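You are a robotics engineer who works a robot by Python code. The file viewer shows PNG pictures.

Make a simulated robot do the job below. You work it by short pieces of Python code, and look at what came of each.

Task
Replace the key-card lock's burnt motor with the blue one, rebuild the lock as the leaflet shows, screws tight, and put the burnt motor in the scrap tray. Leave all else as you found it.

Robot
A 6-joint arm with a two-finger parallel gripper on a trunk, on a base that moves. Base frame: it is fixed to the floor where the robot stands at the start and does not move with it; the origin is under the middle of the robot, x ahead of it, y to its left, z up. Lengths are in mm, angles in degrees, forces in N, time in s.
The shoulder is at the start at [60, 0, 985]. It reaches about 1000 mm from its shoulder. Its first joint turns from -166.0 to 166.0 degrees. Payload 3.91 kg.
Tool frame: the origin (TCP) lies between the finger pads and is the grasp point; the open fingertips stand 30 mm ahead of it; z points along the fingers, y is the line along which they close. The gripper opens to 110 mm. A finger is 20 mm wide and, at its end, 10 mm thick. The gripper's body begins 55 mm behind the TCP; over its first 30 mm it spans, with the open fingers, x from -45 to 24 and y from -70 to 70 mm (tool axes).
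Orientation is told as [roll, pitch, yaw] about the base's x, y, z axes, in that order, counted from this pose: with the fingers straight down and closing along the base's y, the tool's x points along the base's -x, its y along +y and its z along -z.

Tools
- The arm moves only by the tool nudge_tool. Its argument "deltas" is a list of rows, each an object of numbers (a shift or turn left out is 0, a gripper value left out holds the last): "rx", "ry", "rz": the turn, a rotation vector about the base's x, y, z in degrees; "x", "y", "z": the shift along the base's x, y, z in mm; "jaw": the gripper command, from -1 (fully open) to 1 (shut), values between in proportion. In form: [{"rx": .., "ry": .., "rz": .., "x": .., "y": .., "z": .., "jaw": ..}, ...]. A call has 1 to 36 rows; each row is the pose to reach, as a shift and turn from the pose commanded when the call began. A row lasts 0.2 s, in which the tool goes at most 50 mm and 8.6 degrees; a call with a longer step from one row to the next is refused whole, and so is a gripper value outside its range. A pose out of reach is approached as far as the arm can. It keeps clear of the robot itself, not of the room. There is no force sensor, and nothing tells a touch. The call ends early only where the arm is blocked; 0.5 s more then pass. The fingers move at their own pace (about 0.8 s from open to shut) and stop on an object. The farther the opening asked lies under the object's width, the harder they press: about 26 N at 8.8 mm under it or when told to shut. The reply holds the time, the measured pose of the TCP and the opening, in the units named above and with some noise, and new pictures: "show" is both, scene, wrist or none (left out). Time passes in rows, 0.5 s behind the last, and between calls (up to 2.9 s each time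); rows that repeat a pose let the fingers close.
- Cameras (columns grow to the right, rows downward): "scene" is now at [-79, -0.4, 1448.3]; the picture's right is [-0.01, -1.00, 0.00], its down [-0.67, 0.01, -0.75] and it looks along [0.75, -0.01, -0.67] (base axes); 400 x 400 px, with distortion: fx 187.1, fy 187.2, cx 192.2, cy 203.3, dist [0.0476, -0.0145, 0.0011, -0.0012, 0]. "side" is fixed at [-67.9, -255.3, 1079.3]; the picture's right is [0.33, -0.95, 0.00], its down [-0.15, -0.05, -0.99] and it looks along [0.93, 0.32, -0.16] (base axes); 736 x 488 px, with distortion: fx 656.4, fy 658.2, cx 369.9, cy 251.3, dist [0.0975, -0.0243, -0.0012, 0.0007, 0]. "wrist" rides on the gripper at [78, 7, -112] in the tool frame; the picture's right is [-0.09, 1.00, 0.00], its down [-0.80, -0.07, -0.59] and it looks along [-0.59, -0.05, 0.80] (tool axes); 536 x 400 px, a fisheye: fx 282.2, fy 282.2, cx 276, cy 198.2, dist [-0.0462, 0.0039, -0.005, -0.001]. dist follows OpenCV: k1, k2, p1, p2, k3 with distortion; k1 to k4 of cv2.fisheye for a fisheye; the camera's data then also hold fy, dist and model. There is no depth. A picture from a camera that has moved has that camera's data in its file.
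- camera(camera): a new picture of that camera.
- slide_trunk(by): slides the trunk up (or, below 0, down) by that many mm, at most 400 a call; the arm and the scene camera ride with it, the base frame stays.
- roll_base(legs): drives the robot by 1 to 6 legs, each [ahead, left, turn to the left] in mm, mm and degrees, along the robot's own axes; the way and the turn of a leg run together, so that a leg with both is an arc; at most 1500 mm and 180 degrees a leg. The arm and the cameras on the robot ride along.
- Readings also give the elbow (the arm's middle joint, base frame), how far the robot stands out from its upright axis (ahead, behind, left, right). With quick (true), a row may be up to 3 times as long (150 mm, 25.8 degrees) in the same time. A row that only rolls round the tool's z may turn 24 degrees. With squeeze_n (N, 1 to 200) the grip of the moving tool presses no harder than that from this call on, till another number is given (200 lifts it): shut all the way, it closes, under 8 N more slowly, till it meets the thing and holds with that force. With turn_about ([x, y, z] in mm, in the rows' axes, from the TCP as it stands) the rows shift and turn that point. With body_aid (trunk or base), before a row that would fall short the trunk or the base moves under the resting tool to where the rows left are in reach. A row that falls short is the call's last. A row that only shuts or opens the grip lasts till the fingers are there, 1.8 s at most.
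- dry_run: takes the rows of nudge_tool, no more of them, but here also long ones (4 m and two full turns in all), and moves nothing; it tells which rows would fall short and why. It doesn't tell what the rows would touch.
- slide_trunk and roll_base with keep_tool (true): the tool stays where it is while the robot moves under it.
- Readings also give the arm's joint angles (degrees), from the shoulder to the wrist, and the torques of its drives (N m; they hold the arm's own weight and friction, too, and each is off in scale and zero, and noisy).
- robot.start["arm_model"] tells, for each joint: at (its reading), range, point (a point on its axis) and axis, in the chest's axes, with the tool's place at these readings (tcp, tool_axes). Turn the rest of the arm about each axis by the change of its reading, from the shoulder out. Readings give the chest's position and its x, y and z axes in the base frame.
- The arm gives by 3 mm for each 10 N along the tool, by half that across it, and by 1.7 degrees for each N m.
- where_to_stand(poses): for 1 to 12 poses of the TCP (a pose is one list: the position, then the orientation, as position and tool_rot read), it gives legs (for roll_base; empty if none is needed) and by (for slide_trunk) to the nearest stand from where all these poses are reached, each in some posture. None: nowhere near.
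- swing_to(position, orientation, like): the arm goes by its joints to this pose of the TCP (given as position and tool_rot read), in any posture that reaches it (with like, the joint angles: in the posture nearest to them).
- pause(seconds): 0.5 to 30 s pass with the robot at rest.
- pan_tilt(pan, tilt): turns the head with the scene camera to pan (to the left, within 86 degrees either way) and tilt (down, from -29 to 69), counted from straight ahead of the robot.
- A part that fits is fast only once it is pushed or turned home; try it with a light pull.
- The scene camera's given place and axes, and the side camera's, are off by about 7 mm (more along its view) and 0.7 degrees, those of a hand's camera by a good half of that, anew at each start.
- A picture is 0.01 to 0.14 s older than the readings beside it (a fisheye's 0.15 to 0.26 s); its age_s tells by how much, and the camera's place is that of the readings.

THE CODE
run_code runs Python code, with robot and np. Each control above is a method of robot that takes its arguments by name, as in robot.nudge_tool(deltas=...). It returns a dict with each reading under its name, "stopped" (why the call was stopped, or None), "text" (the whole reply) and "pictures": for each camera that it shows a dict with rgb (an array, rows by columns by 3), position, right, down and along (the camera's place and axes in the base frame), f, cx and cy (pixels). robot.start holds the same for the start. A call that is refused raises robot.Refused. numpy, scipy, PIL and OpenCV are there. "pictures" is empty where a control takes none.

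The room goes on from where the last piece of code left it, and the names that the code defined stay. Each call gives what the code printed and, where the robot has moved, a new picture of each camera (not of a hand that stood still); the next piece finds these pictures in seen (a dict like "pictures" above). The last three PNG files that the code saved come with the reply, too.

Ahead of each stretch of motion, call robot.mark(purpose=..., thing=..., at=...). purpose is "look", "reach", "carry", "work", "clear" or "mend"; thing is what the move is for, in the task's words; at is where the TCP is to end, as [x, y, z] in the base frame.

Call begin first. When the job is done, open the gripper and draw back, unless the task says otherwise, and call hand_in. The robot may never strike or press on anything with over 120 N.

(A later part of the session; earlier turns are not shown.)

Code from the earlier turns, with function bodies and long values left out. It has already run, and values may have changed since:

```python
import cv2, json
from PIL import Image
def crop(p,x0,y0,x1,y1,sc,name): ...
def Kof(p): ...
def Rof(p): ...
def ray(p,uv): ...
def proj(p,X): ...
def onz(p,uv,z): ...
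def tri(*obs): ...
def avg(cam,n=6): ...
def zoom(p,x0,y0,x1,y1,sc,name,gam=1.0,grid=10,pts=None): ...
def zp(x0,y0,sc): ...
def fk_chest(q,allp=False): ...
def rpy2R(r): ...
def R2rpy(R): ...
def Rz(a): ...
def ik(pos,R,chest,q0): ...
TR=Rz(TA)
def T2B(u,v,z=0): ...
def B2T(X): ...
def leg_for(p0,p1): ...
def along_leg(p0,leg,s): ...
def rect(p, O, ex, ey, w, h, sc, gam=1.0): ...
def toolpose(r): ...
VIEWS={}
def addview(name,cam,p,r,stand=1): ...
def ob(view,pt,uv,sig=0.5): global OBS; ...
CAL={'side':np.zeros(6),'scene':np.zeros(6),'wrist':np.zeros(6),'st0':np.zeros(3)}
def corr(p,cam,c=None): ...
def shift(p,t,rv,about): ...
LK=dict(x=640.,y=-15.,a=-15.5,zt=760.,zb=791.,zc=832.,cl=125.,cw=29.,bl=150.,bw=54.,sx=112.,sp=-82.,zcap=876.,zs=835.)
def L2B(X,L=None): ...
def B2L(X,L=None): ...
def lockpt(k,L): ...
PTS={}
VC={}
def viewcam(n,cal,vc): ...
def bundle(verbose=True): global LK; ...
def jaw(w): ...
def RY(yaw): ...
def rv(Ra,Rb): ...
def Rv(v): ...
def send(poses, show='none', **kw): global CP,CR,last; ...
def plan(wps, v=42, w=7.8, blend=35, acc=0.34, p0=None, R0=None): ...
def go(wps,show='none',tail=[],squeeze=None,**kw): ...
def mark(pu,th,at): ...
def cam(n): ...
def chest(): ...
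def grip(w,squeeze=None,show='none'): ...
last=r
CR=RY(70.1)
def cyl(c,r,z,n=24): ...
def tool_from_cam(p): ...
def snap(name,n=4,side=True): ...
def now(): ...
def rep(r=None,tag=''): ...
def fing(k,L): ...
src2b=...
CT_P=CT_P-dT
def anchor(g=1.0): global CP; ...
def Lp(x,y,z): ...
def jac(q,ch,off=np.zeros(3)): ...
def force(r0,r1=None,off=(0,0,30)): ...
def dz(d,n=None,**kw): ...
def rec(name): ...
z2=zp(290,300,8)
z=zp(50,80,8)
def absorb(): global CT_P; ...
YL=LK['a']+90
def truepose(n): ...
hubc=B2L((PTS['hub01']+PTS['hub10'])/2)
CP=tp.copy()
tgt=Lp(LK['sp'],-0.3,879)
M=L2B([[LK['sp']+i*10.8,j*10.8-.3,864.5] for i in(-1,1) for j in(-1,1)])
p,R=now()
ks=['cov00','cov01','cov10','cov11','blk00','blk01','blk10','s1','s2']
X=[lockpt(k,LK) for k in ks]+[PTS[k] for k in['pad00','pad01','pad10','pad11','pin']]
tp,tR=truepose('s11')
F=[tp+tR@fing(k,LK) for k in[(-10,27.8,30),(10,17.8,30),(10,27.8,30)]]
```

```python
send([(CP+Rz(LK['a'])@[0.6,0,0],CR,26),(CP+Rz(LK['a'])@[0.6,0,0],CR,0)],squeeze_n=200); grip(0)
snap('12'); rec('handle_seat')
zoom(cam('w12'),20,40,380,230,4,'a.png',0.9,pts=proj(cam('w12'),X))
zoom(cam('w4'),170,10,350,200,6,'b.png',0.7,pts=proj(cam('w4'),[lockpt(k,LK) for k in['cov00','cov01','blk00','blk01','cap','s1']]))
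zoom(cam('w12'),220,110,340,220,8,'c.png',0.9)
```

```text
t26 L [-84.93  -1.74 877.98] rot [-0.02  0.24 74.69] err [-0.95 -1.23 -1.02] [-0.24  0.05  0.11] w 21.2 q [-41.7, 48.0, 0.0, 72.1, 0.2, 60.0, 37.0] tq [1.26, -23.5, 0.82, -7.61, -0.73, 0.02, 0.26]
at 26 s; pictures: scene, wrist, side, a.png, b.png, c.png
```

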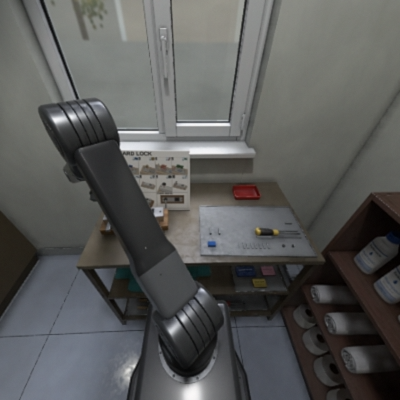

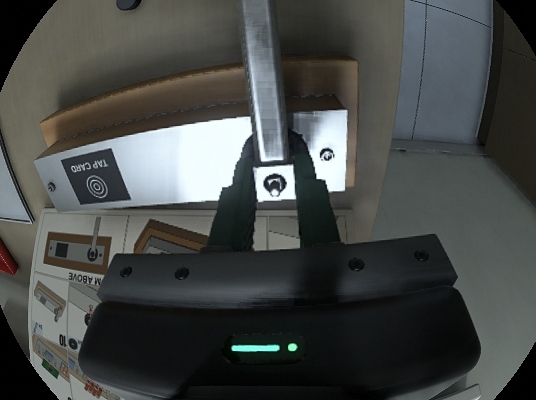

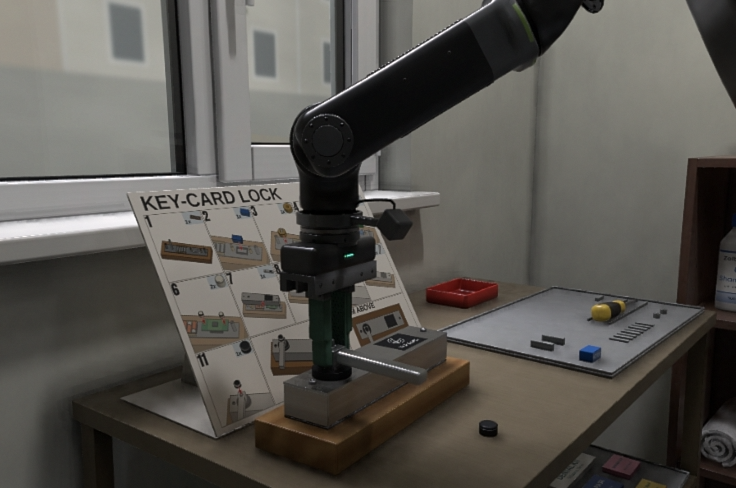

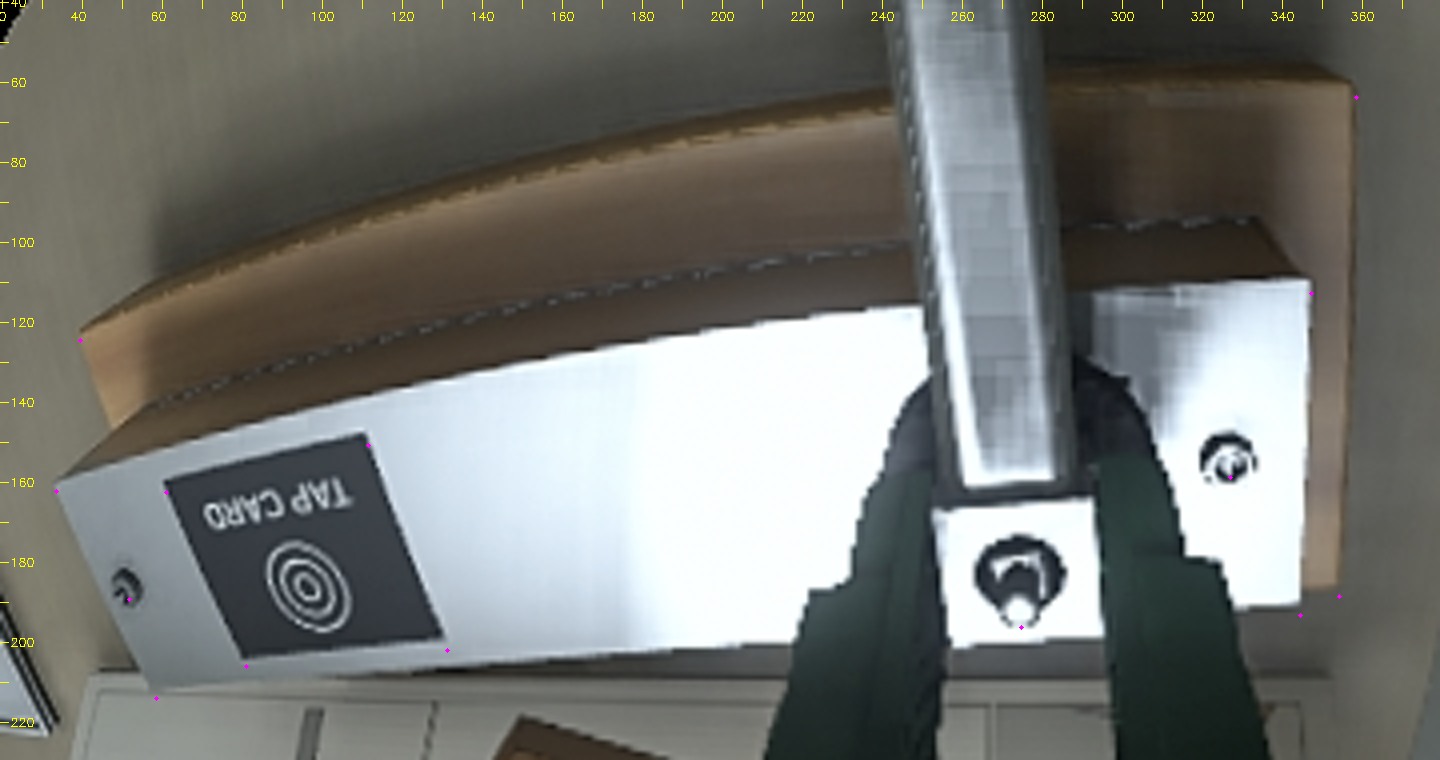

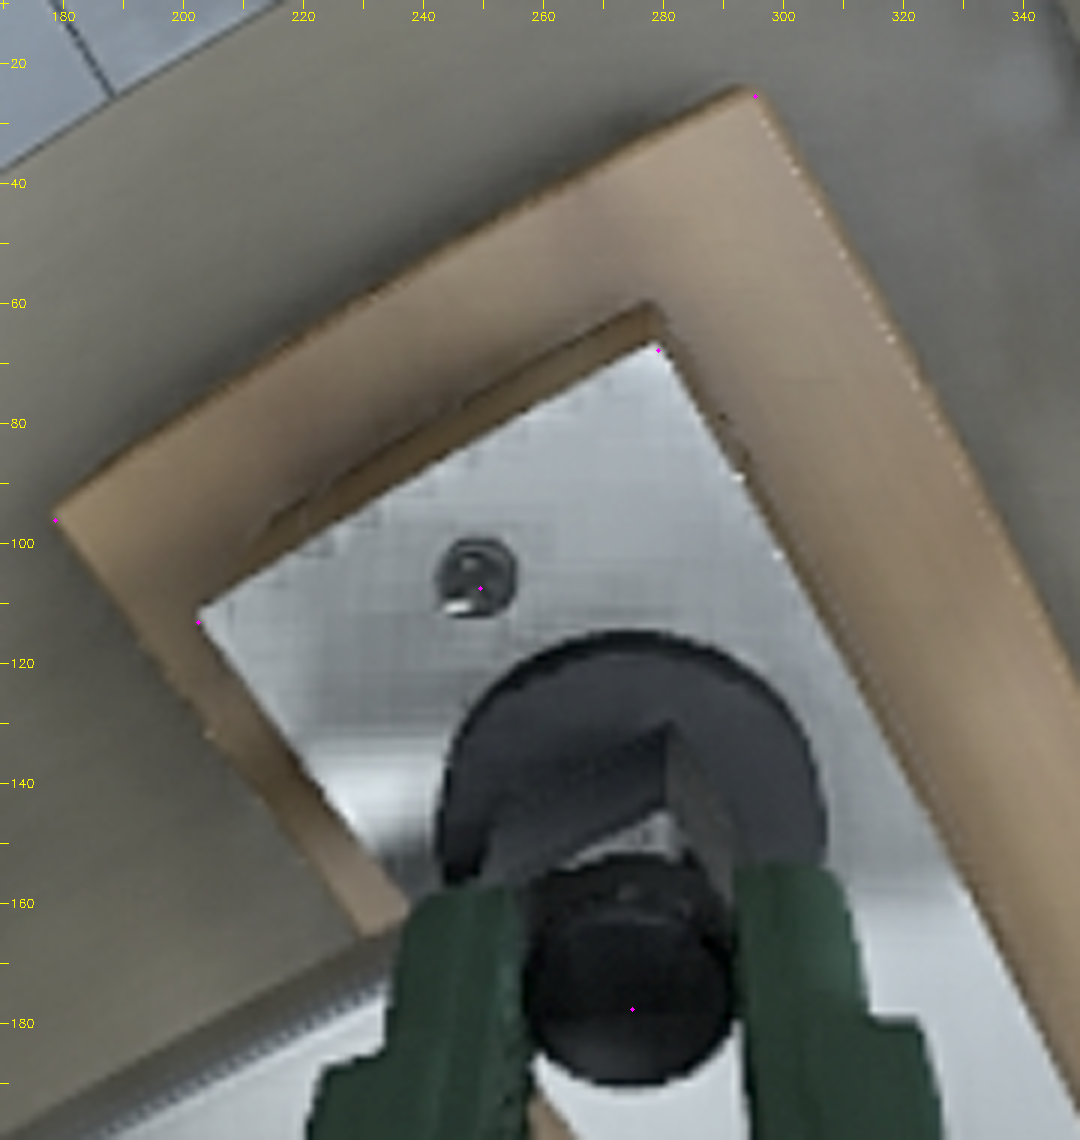

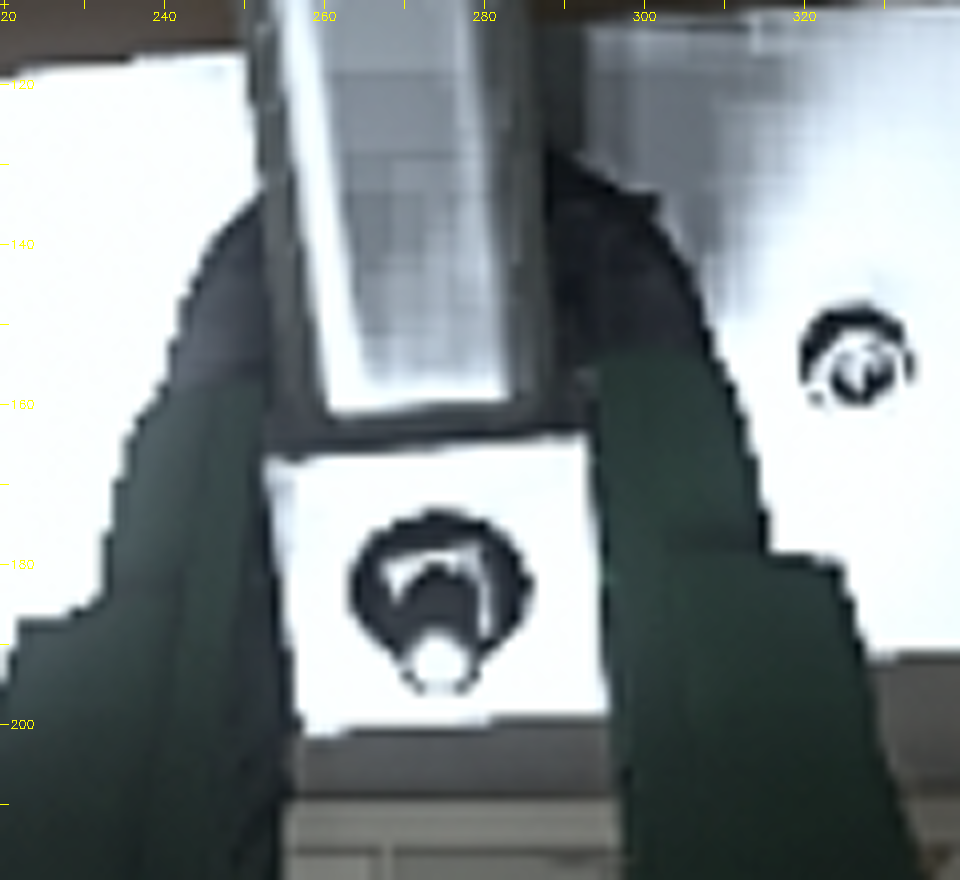

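```python
LOOSE={'w2','w3','w10','w11','s2','s3','s10','s11'}
src2b=src2b.replace("res.append(vc[n]/np.array([.25,.25,.25,.05,.05,.05]))","res.append(vc[n]/(np.array([2,2,2.5,.15,.15,.3])*(1 if n[0]=='w' else .5) if n in LOOSE else np.array([.5,.5,.5,.1,.1,.1])))"); exec(src2b)
z=zp(20,40,4)
for k,uv in dict(cov00=(1310,279),cov01=(1299,604),cov10=(56,480),cov11=(154,689),blk00=(1354,84),blk01=(1338,584),blk10=(79,330),s1=(1228,459),s2=(127,586),pad10=(164,481),pad00=(366,433),pad01=(444,637),pad11=(243,659)).items(): ob('w12',k,z(*uv),0.5)
for k,uv in dict(cov00=(1300,265),cov01=(1292,586),cov10=(62,470),cov11=(157,676),blk00=(1343,77),blk01=(1329,573),blk10=(86,321),s1=(1221,443),s2=(132,576),pad10=(170,468),pad00=(372,420),pad01=(449,624),pad11=(249,645)).items(): ob('w11',k,z(*uv),0.5)
z=zp(220,110,8)
for k,uv in dict(pin=(439,661),hub00=(586,433),hub10=(265,459),hub01=(609,715)).items(): ob('w12',k,z(*uv),0.5)
for k,uv in dict(pin=(430,620),hub00=(576,398),hub10=(261,424),hub01=(599,672)).items(): ob('w11',k,z(*uv),0.5)
z=zp(170,10,6)
for k,uv in dict(cov00=(197,612),cov01=(657,339),blk00=(52,513),blk01=(753,88),s1=(476,580),hub01=(668,810),cap=(629,990)).items(): ob('w4',k,z(*uv),0.6)
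bundle(); absorb(); print(CT_P)
for k in['pin','hub00','hub01','hub10','pad00','pad11','tabFL','leaf']: print(k,B2L(PTS[k]))
```

```text
{'side': array([ 1.01, -1.99, -0.84, -0.05,  0.39,  0.09]), 'scene': array([ 4.43, -1.87, -0.12, -0.38,  0.27, -0.32]), 'wrist': array([ 1.06, -3.74, -5.46,  0.28, -0.09,  0.02]), 'st0': array([-0.85,  0.83, -0.04])}
sd wrist [0.52 0.97 1.29 0.14 0.11 0.11]
{'x': (np.float64(653.38), np.float64(0.46)), 'y': (np.float64(-18.39), np.float64(0.4)), 'a': (np.float64(-15.2), np.float64(0.14)), 'zt': (np.float64(761.97), np.float64(1.7)), 'zb': (np.float64(792.11), np.float64(1.6)), 'zc': (np.float64(832.09), np.float64(1.53)), 'cl': (np.float64(131.19), np.float64(0.45)), 'cw': (np.float64(29.69), np.float64(0.15)), 'bl': (np.float64(149.21), np.float64(0.51)), 'bw': (np.float64(54.26), np.float64(0.22)), 'sx': (np.float64(118.03), np.float64(0.42)), 'sp': (np.float64(-85.29), np.float64(0.43)), 'zcap': (np.float64(874.74), np.float64(1.52)), 'zs': (np.float64(834.03), np.float64(1.54)), 'fx': (np.float64(-0.71), np.float64(0.15)), 'fy': (np.float64(1.15), np.float64(0.19)), 'fz': (np.float64(0.17), np.float64(1.36)), 'tx': (np.float64(-0.8), np.float64(0.43)), 'ty': (np.float64(-0.31), np.float64(0.38))}
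c0 rms 0.41 [ 0.  0.  0.  0. -0.  0.] []
c1 rms 0.27 [ 0. -0.  0. -0. -0. -0.] []
s1 rms 0.49 [ 0.06 -0.37 -0.22 -0.    0.    0.01] [('pad11', array([-1.7, -0.7])), ('s1', array([0.4, 1.5]))]
s10 rms 0.25 [-0.13 -0.06 -1.23  0.    0.    0.01] []
s2 rms 0.38 [-0.15  0.35 -0.03 -0.    0.    0.  ] []
s3 rms 0.61 [-0.19  0.38 -0.22 -0.    0.    0.01] []
w0 rms 0.52 [-0.    0.08  0.08  0.    0.01 -0.01] [('cap', array([0.3, 1.4]))]
w1 rms 0.35 [ 0.12 -0.06 -0.3  -0.04 -0.04 -0.02] [('bb00', array([-1.3, -0.1]))]
w10 rms 0.29 [-0.67 -2.18  0.14 -0.06  0.06  0.03] []
w11 rms 0.21 [ 0.26  0.09  3.45  0.03 -0.02  0.08] []
w12 rms 0.23 [-0.09  0.64  0.56  0.02 -0.02  0.02] []
w2 rms 0.36 [-0.93  0.27 -2.36  0.02 -0.03 -0.04] []
w3 rms 0.26 [-0.42  0.11 -0.12 -0.02 -0.02  0.06] []
w4 rms 0.26 [ 0.16 -0.26  0.09  0.01 -0.02 -0.01] []
[  77.85    6.98 -111.2 ]
pin [-84.99  -0.29 872.04]
hub00 [-95.74 -11.27 863.08]
hub01 [-95.98  10.39 864.59]
hub10 [-74.33 -10.96 862.63]
pad00 [ 30.08 -22.85 833.11]
pad11 [ 89.62  22.57 833.11]
tabFL [-209.57 -198.04  757.98]
leaf [-157.47  104.12  762.06]
at 26 s; pictures: none, as the robot has not moved
```

```python
YL=LK['a']+90
def LR(): return Rz(LK['a'])
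def rectL(p,x0,x1,y0,y1,z,sc,gam=1.0,step=10,frame='L'):
    F=(lambda X:L2B(X)) if frame=='L' else (lambda X:T2B(*X)); Rm=LR() if frame=='L' else TR
    im=rect(p,F([x0,y1,z]),Rm[:,0],-Rm[:,1],x1-x0,y1-y0,sc,gam)
    for x in range(int(np.ceil(x0/step))*step,int(x1),step):
        X=int((x-x0)*sc); cv2.line(im,(X,0),(X,8),(255,255,0),1); cv2.putText(im,str(x),(X-10,20),0,0.35,(255,255,0),1)
    for y in range(int(np.ceil(y0/step))*step,int(y1),step):
        Y=int((y1-y)*sc); cv2.line(im,(0,Y),(8,Y),(255,255,0),1); cv2.putText(im,str(y),(10,Y+4),0,0.35,(255,255,0),1)
    return im
def rectV(p,O,ex,a0,a1,z0,z1,sc,gam=1.0,step=10):
    im=rect(p,np.array(O)+np.array(ex)*a0+[0,0,z1],ex,[0,0,-1],a1-a0,z1-z0,sc,gam)
    for x in range(int(np.ceil(a0/step))*step,int(a1),step):
        X=int((x-a0)*sc); cv2.line(im,(X,0),(X,8),(255,255,0),1); cv2.putText(im,str(x),(X-10,20),0,0.35,(255,255,0),1)
    for y in range(int(np.ceil(z0/step))*step,int(z1),step):
        Y=int((z1-y)*sc); cv2.line(im,(0,Y),(8,Y),(255,255,0),1); cv2.putText(im,str(y),(10,Y+4),0,0.35,(255,255,0),1)
    return im
def save(im,n): Image.fromarray(im).save(n)
save(rectV(cam('s10'),Lp(-85-9,0,0),-LR()[:,1],-30,135,820,885,8,0.8),'a.png')
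save(rectL(cam('w1'),330,1000,-30,520,764,2,0.8,50,'T'),'b.png')
for k in['mat00','mat10','mat11','blueA','blueB','blueC','blueD']: print(k,B2T(PTS[k]))
```

```text
mat00 [491.14  18.09 767.3 ]
mat10 [968.4    5.13 768.12]
mat11 [975.07 302.34 767.19]
blueA [524.53  57.64 779.84]
blueB [525.54  76.04 778.88]
blueC [555.94  55.72 780.35]
blueD [558.58  74.8  778.83]
at 26 s; pictures: a.png, b.png
```

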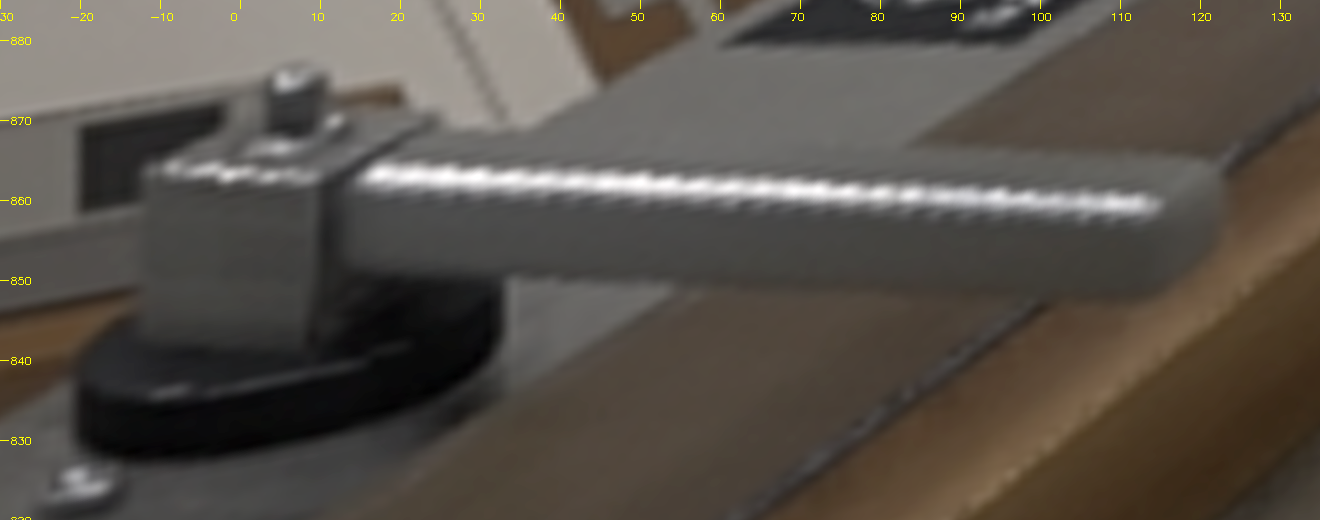

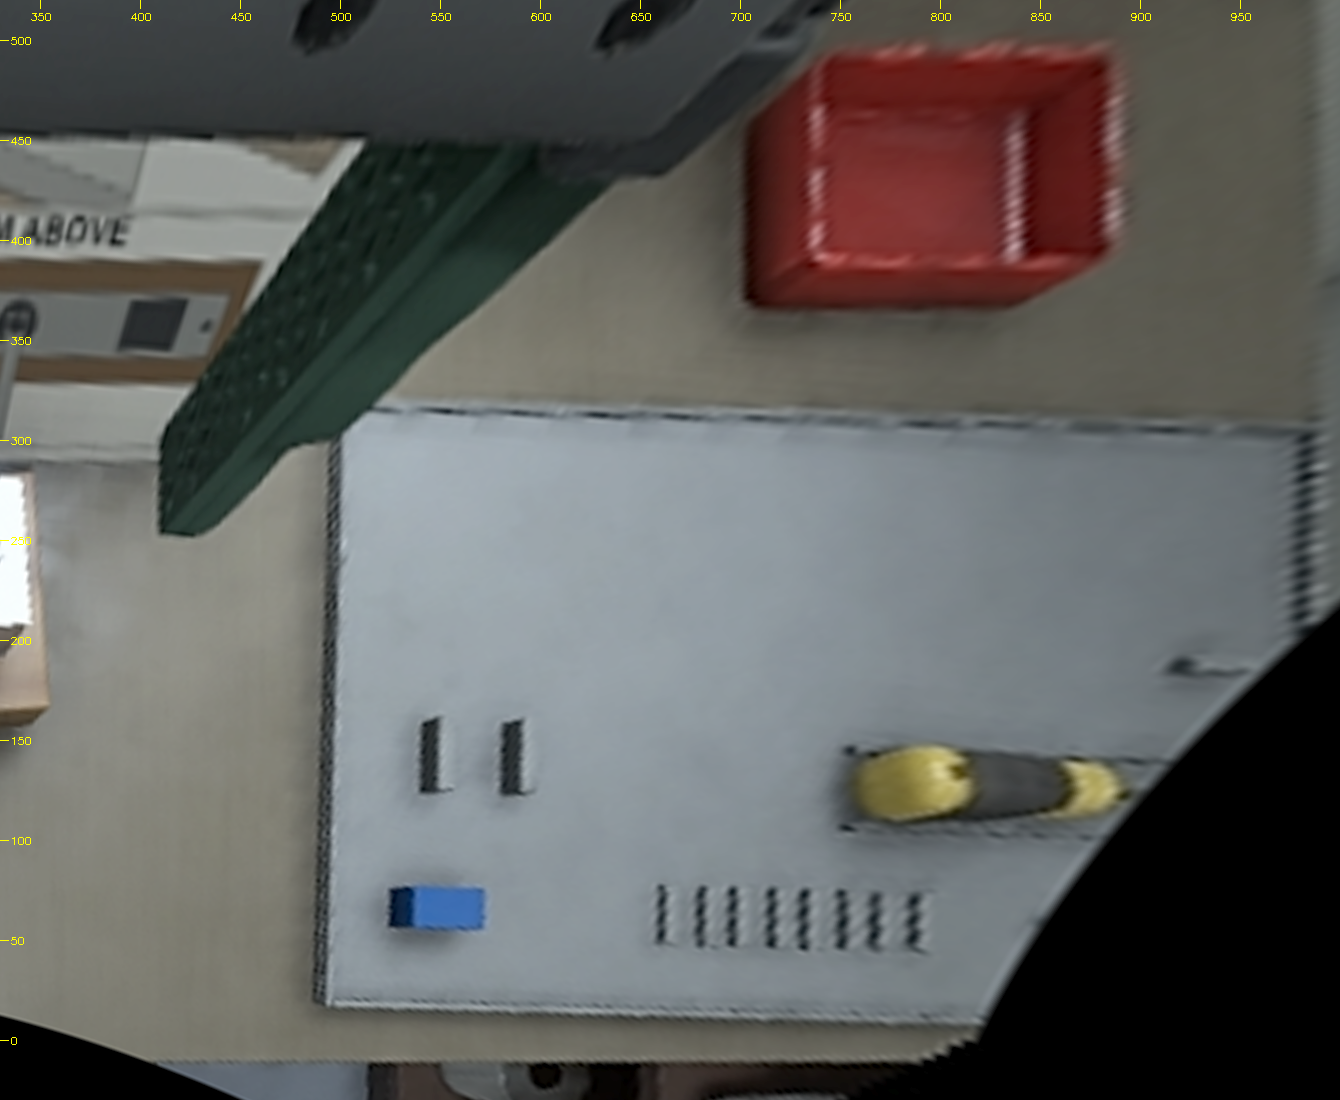

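```python
_go=go
def go(wps,show='none',settle=0,squeeze=None,**kw):
    k={} if squeeze is None else dict(squeeze_n=squeeze)
    P=plan(wps,**kw); r=send(P+[P[-1]]*settle,show,**k); rep(r); return r
mark('work','handle',CP+[0,0,42])
r0=last
dz(7,2)
```

```text
t27 L [-85.56  -0.31 885.16] rot [-0.08  0.41 74.68] err [-1.21 -0.28 -0.84] [-0.41  0.03  0.11] w 21.2 q [-41.7, 47.6, 0.0, 71.6, 0.2, 61.0, 37.0] tq [1.7, -24.4, 1.2, -9.62, -1.12, -0.45, 0.22]
   dF [-0.07 -2.74 -1.42]
at 27 s; pictures: scene, wrist, side
```

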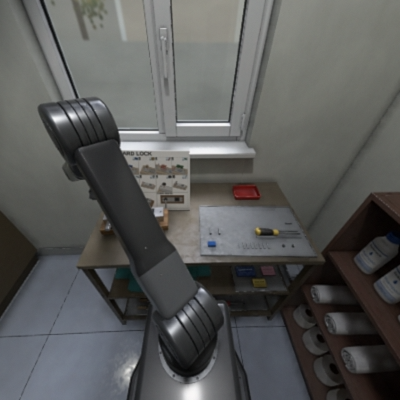

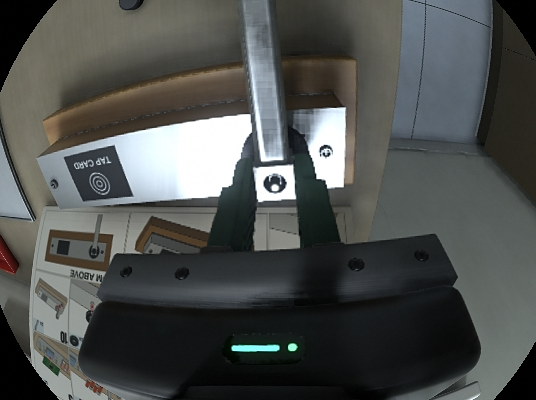

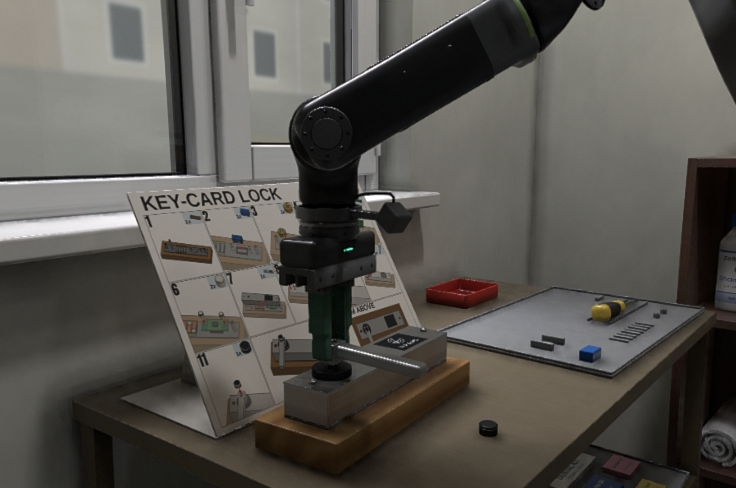

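```python
hP=T2B(393,205,796); hR=RY(160.8)
print(ik(hP,hR,chest(),last['joint angles']))
mark('carry','handle',hP)
go([(np.r_[CP[:2],930],CR,None,14),(np.r_[CP[:2],950],CR),(np.r_[hP[:2],925],RY(155)),(hP+[0,0,5],hR,None,30)],blend=18,settle=2)
snap('13')
zoom(cam('s13'),400,290,600,400,6,'b.png',0.7)
```

```text
(array([-13.44,  48.14,   0.  ,  91.72,   0.05,  40.12, -77.31]), np.float64(4.1164978772554995e-13))
 t31 L [201.09 -12.32 801.3 ] rot [ -0.16   0.31 160.7 ] err [ 0.65 -1.35  0.3 ] [ 0.05 -0.35 -0.1 ] w 21.2 q [-13.6, 47.3, 0.0, 92.1, -0.4, 40.4, -76.8] tq [1.73, -20.82, 0.72, -4.34, -0.32, 0.12, 0.32]
at 31 s; pictures: scene, wrist, side, b.png
```

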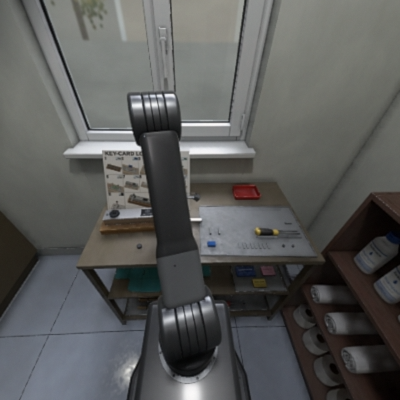

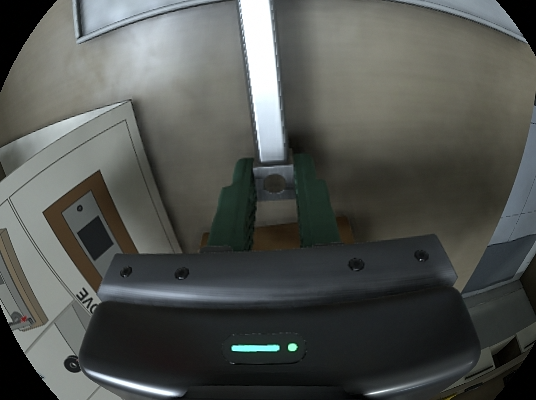

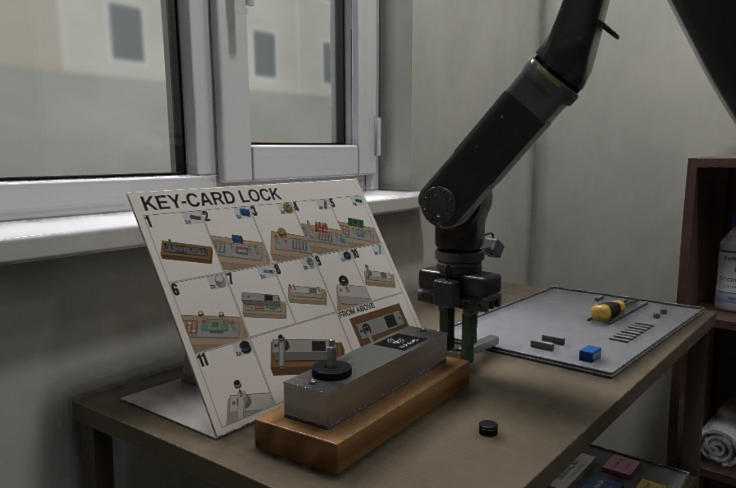

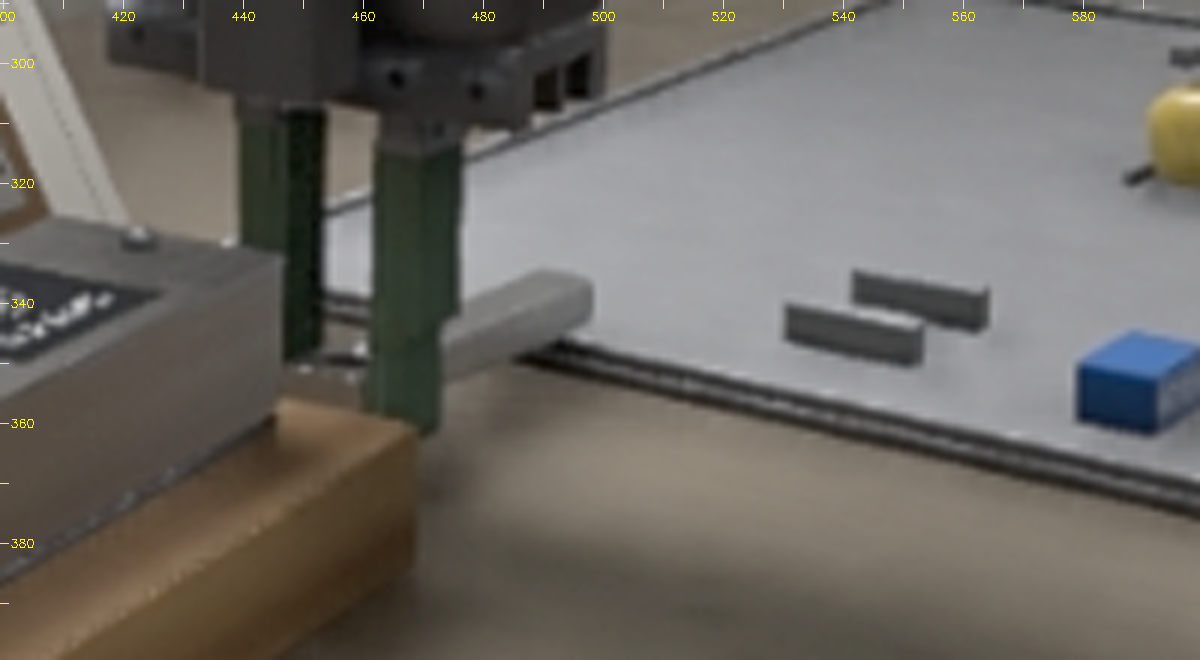

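```python
def touch(first,step=1.5,n=4,thr=2.5,r0=None,off=(0,0,30),d=(0,0,-1)):
    r0=r0 or last; d=np.array(d,float)
    for i in range(n):
        s=first if i==0 else step; k=max(1,int(np.ceil(s/4))); P=CP.copy()
        send([(P+d*s*(j+1)/k,CR,None) for j in range(k)])
        F=force(r0,off=off); p,R=now(); print('  z %.1f cmd %.1f'%(p[2],CP[2]),'F',F)
        if -F@d>thr: return True
    return False
touch(5.0); rep()
snap('14'); rec('handle_down')
zoom(cam('s14'),400,290,600,400,6,'b.png',0.7)
```

```text
z 797.2 cmd 796.0 F [-0.98 -0.95  1.26]
  z 796.1 cmd 794.5 F [-0.94 -1.36  2.03]
  z 794.8 cmd 793.0 F [-0.44 -1.88  5.97]
 t33 L [201.61 -11.46 794.79] rot [ -0.08   0.39 160.63] err [ 1.38 -0.65  1.79] [-0.05 -0.39 -0.17] w 21.2 q [-13.7, 48.1, 0.0, 92.1, -0.8, 39.8, -76.3] tq [1.57, -18.23, 0.94, -4.5, -0.27, -0.23, 0.16]
at 33 s; pictures: scene, wrist, side, b.png
```

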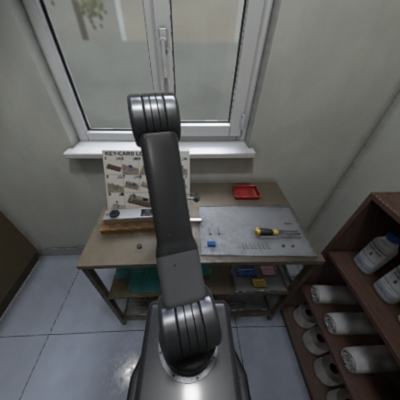

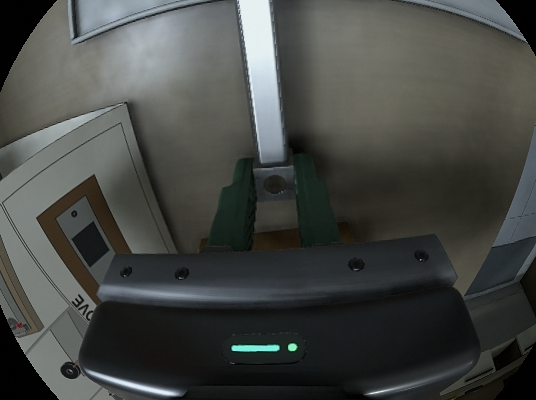

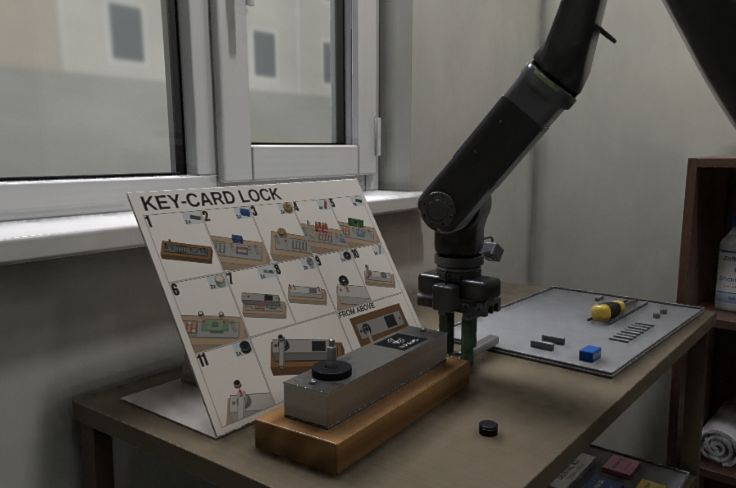

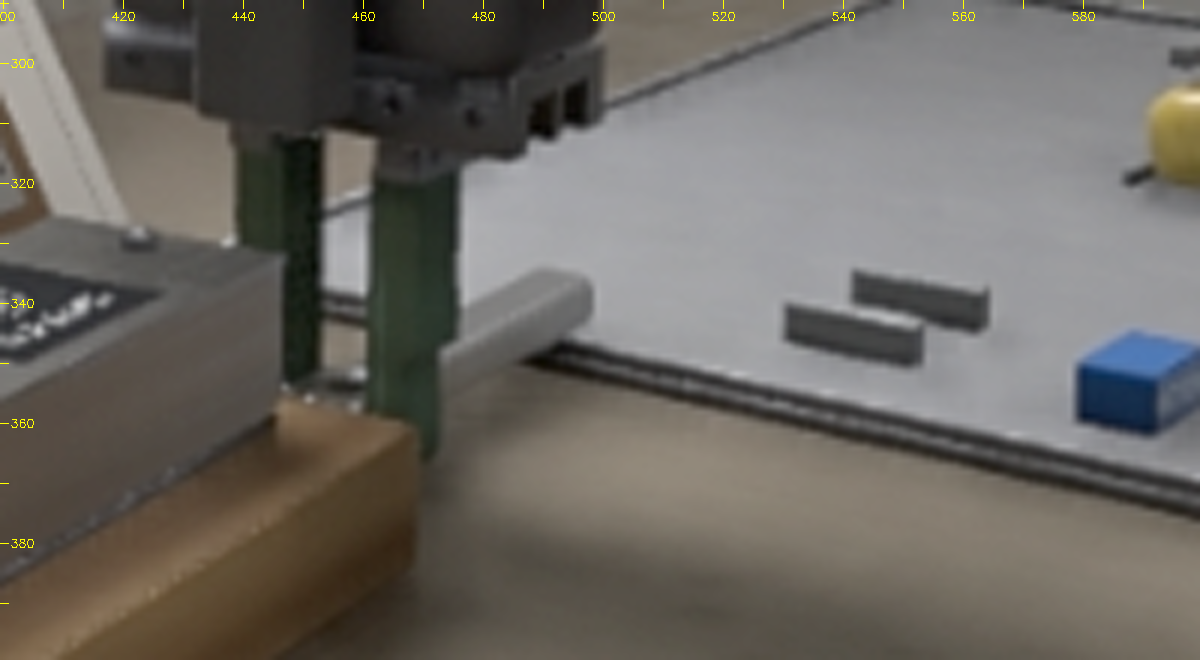

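```python
mark('clear','handle',CP+[0,0,60])
grip(38)
YX=YL+90
tgt=Lp(LK['sp'],0,885)
mark('reach','rose ring',tgt)
go([(np.r_[CP[:2],915],CR,38),(Lp(60,0,935),RY(YX),56),(Lp(LK['sp'],0,935),RY(YX),56),(tgt,RY(YX),56,20)],blend=30,settle=2)
snap('15')
spB=Lp(LK['sp'],0,0)
M=np.vstack([cyl(spB,21,842),[lockpt(k,LK) for k in['cov00','cov01','blk00','blk01','s1']],PTS['pin']])
zoom(cam('w15'),190,90,360,250,6,'a.png',0.7,pts=proj(cam('w15'),M))
zoom(cam('s15'),280,310,390,400,9,'b.png',0.7,pts=proj(cam('s15'),np.vstack([cyl(spB,21,842),cyl(spB,21,833)])))
```

```text
t35 L [200.56 -11.38 793.54] rot [  0.04   0.04 160.59] err [ 0.39 -0.29  0.54] [-0.05 -0.02 -0.21] w 38.3 q [-13.6, 48.3, 0.0, 92.0, 0.0, 39.5, -76.9] tq [2.23, -20.9, 1.01, -4.62, -0.55, -0.11, 0.16]
 t38 L [-85.12  -1.01 883.82] rot [  0.2    0.12 164.93] err [-0.11 -1.02 -1.18] [-0.22 -0.06  0.12] w 56.2 q [-41.9, 47.6, 0.0, 71.9, 0.1, 60.4, -52.9] tq [2.4, -24.09, 1.1, -7.9, -0.82, -0.01, 0.15]
at 38 s; pictures: scene, wrist, side, a.png, b.png
```

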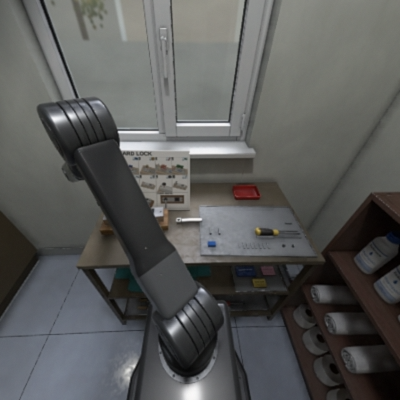

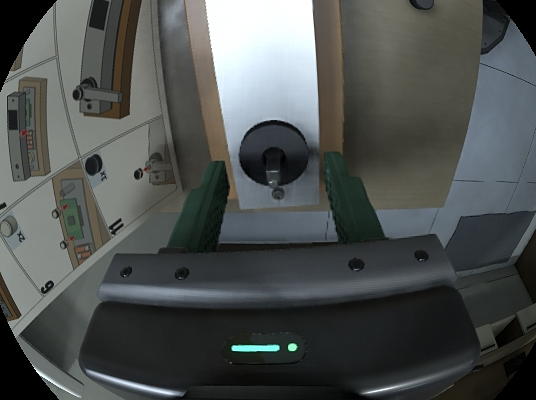

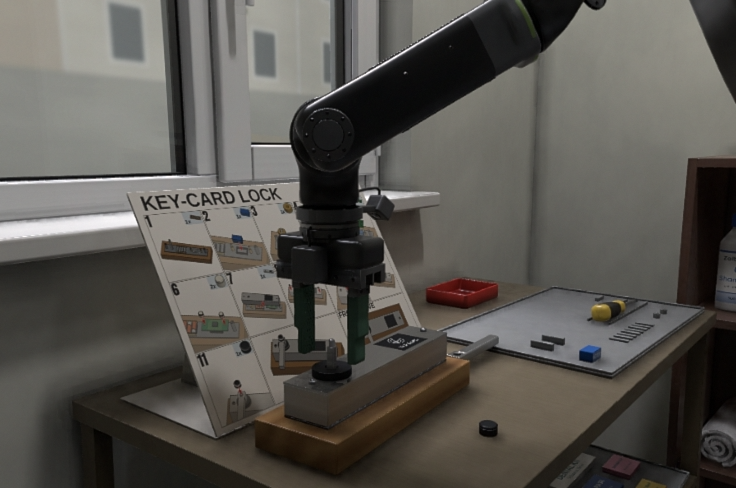

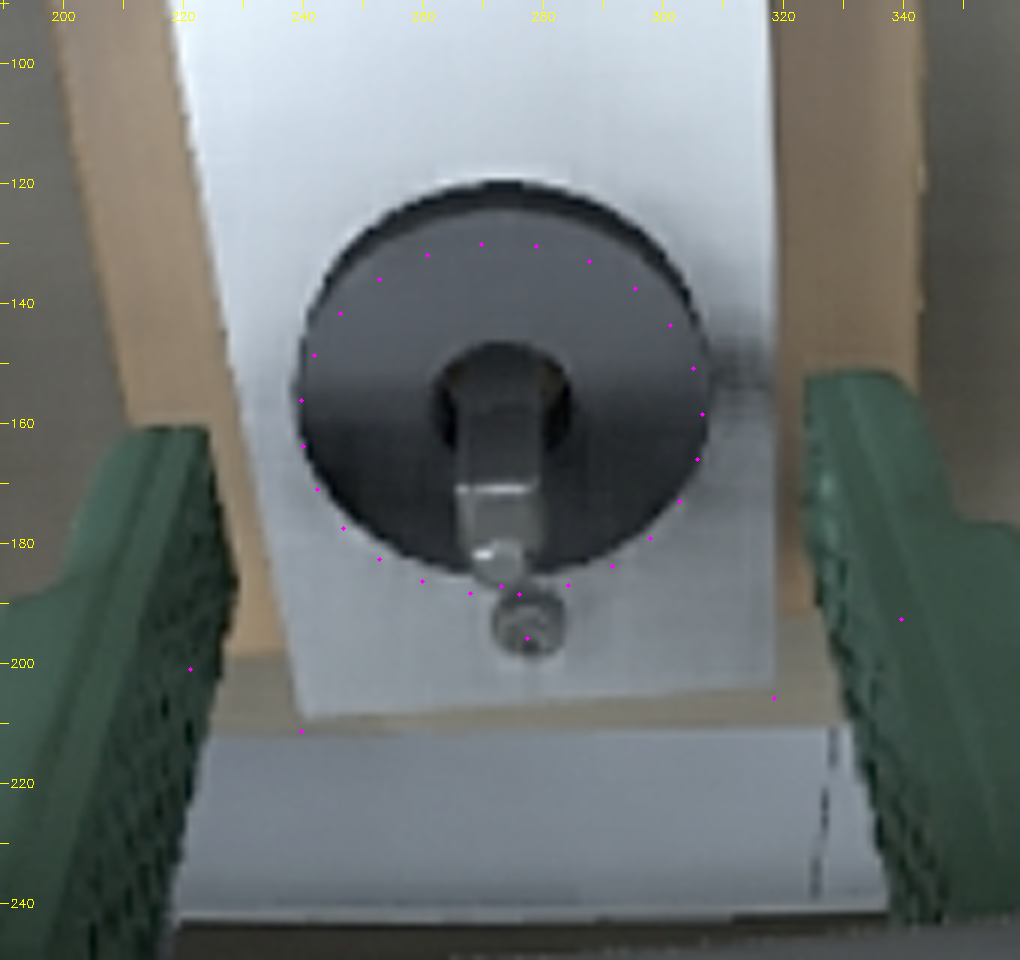

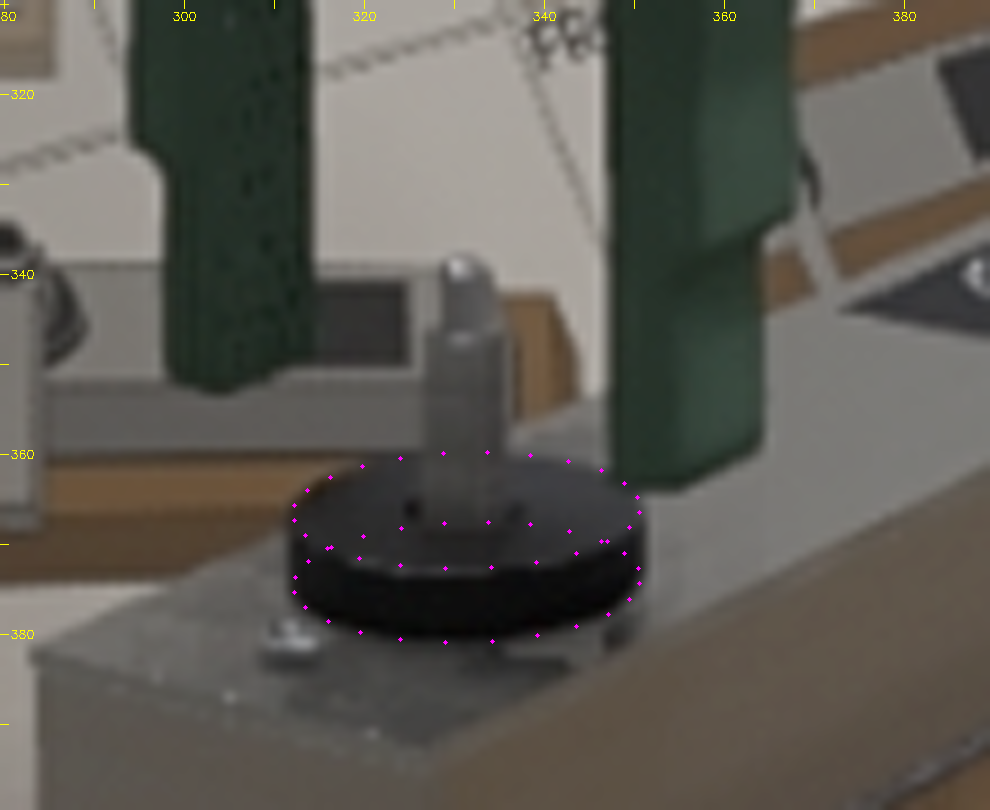

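```python
z=zp(190,90,6); z2=zp(280,310,9)
for k,uv in dict(cov00=(772,685),cov01=(303,719),s1=(529,627),pin=(499,568)).items(): ob('w15',k,z(*uv),0.5)
ob('w15','tabFL',(444.5,207.5),1.0)
for pt,uv in [((10,-28.1,30),(205,426)),((10,28.1,30),(805,374))]: ob('w15',pt,z(*uv),0.6)
for pt,uv in [((-10,28.1,30),(610,487)),((10,38.1,30),(764,446)),((-10,38.1,30),(682,492)),((-10,-38.1,30),(167,381))]: ob('s15',pt,z2(*uv),0.9)
bundle(); absorb(); print(CT_P)
tp,tR=truepose('w15'); print(B2L(tp),R2rpy(tR))
ring=onz(cam('w15'),[z(297,390),z(713,385),z(505,208),z(505,576)],841.5); print(B2L(ring))
for k in['pin','tabFL']: print(k,B2L(PTS[k]))
```

```text
{'side': array([ 1.74, -2.18, -0.32, -0.08,  0.36,  0.05]), 'scene': array([ 5.12, -2.  , -0.95, -0.4 ,  0.27, -0.4 ]), 'wrist': array([ 0.9 , -3.32, -4.86,  0.33, -0.13, -0.  ]), 'st0': array([-0.68,  0.79, -0.01])}
sd wrist [0.43 0.93 1.26 0.14 0.11 0.11]
{'x': (np.float64(653.94), np.float64(0.41)), 'y': (np.float64(-18.52), np.float64(0.32)), 'a': (np.float64(-15.17), np.float64(0.14)), 'zt': (np.float64(761.66), np.float64(1.6)), 'zb': (np.float64(791.82), np.float64(1.52)), 'zc': (np.float64(831.78), np.float64(1.47)), 'cl': (np.float64(131.13), np.float64(0.42)), 'cw': (np.float64(29.62), np.float64(0.14)), 'bl': (np.float64(149.17), np.float64(0.47)), 'bw': (np.float64(54.23), np.float64(0.21)), 'sx': (np.float64(117.99), np.float64(0.39)), 'sp': (np.float64(-85.27), np.float64(0.41)), 'zcap': (np.float64(874.46), np.float64(1.47)), 'zs': (np.float64(833.78), np.float64(1.48)), 'fx': (np.float64(-0.7), np.float64(0.15)), 'fy': (np.float64(1.04), np.float64(0.17)), 'fz': (np.float64(0.24), np.float64(1.36)), 'tx': (np.float64(-0.39), np.float64(0.34)), 'ty': (np.float64(-0.36), np.float64(0.28))}
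c0 rms 0.44 [-0.  0.  0. -0. -0.  0.] []
c1 rms 0.25 [-0. -0. -0. -0. -0. -0.] []
s1 rms 0.50 [ 0.08 -0.51 -0.29 -0.01 -0.    0.01] [('pad11', array([-1.8, -0.7])), ('s1', array([0.4, 1.5]))]
s10 rms 0.25 [-0.02 -0.42 -1.44 -0.    0.    0.  ] []
s15 rms 0.61 [-0.09  0.41  0.09  0.    0.   -0.01] []
s2 rms 0.39 [-0.21  0.47 -0.09 -0.    0.    0.01] []
s3 rms 0.62 [-0.23  0.47 -0.25 -0.    0.    0.01] []
w0 rms 0.49 [ 0.    0.09  0.11 -0.01  0.02 -0.01] [('cap', array([0.3, 1.4]))]
w1 rms 0.35 [ 0.1  -0.2  -0.35 -0.06 -0.04 -0.  ] [('bb00', array([-1.3, -0.1]))]
w10 rms 0.31 [-0.56 -2.63 -0.04 -0.06  0.07  0.05] []
w11 rms 0.21 [ 0.39 -0.42  3.31  0.04 -0.01  0.1 ] []
w12 rms 0.24 [ 0.03  0.16  0.4   0.01 -0.01  0.03] []
w15 rms 0.67 [-0.46 -0.03  0.26  0.03  0.   -0.02] [('tabFL', array([-2.3, -0.2]))]
w2 rms 0.45 [-0.46  0.69 -2.46  0.   -0.03  0.01] []
w3 rms 0.25 [ 0.04  0.44 -0.35 -0.01 -0.02  0.07] []
w4 rms 0.27 [ 0.54  0.06 -0.    0.02 -0.04 -0.01] []
[  78.24    7.34 -111.2 ]
[-86.53  -0.78 884.08] [  0.17   0.11 164.91]
[[ -80.49   20.92  841.5 ]
 [ -83.75  -22.07  841.5 ]
 [ -62.42   -2.43  841.5 ]
 [-105.55    1.56  841.5 ]]
pin [-84.97  -0.08 871.52]
tabFL [-209.4  -199.86  757.37]
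at 38 s; pictures: none, as the robot has not moved
```

```python
YL=LK['a']+90; YX=YL+90
CP=tp.copy(); r0=last
tgt=Lp(-84.4,-0.4,865.3)
mark('reach','rose ring',tgt)
go([(tgt,RY(YX),50,9)],settle=0); print(force(r0))
grip(0,200)
snap('16'); rec('rose_seat')
mark('work','rose ring',CP+[0,0,45])
dz(6,2)
zoom(cam('w16'),200,100,350,240,6,'a.png',0.7)
zoom(cam('s16'),280,310,390,400,9,'b.png',0.7)
```

```text
t40 L [-85.26   1.29 865.85] rot [  0.24   0.01 164.88] err [-0.39  1.86  0.55] [-0.23  0.05  0.05] w 50.4 q [-41.8, 49.2, 0.0, 72.5, 0.1, 58.4, -53.1] tq [1.68, -23.25, 0.93, -7.54, -0.82, -0.09, 0.19]
[ 0.63 -0.12  1.47]
 t42 L [-84.78   0.27 865.98] rot [  0.09   0.3  164.93] err [-0.19  0.74  0.68] [-0.16 -0.27  0.09] w 42.9 q [-41.8, 49.1, 0.0, 72.7, -0.2, 58.2, -53.0] tq [2.18, -23.75, 1.03, -7.31, -0.9, 0.13, 0.22]
 t42 L [-84.76   1.12 871.62] rot [  0.04   0.27 165.  ] err [0.05 1.56 0.32] [-0.11 -0.25  0.16] w 42.9 q [-41.8, 48.5, 0.0, 72.5, -0.2, 59.0, -52.9] tq [2.34, -23.39, 1.33, -7.43, -0.78, 0.12, 0.21]
   dF [ 0.1  -0.17  0.6 ]
at 42 s; pictures: scene, wrist, side, a.png, b.png
```

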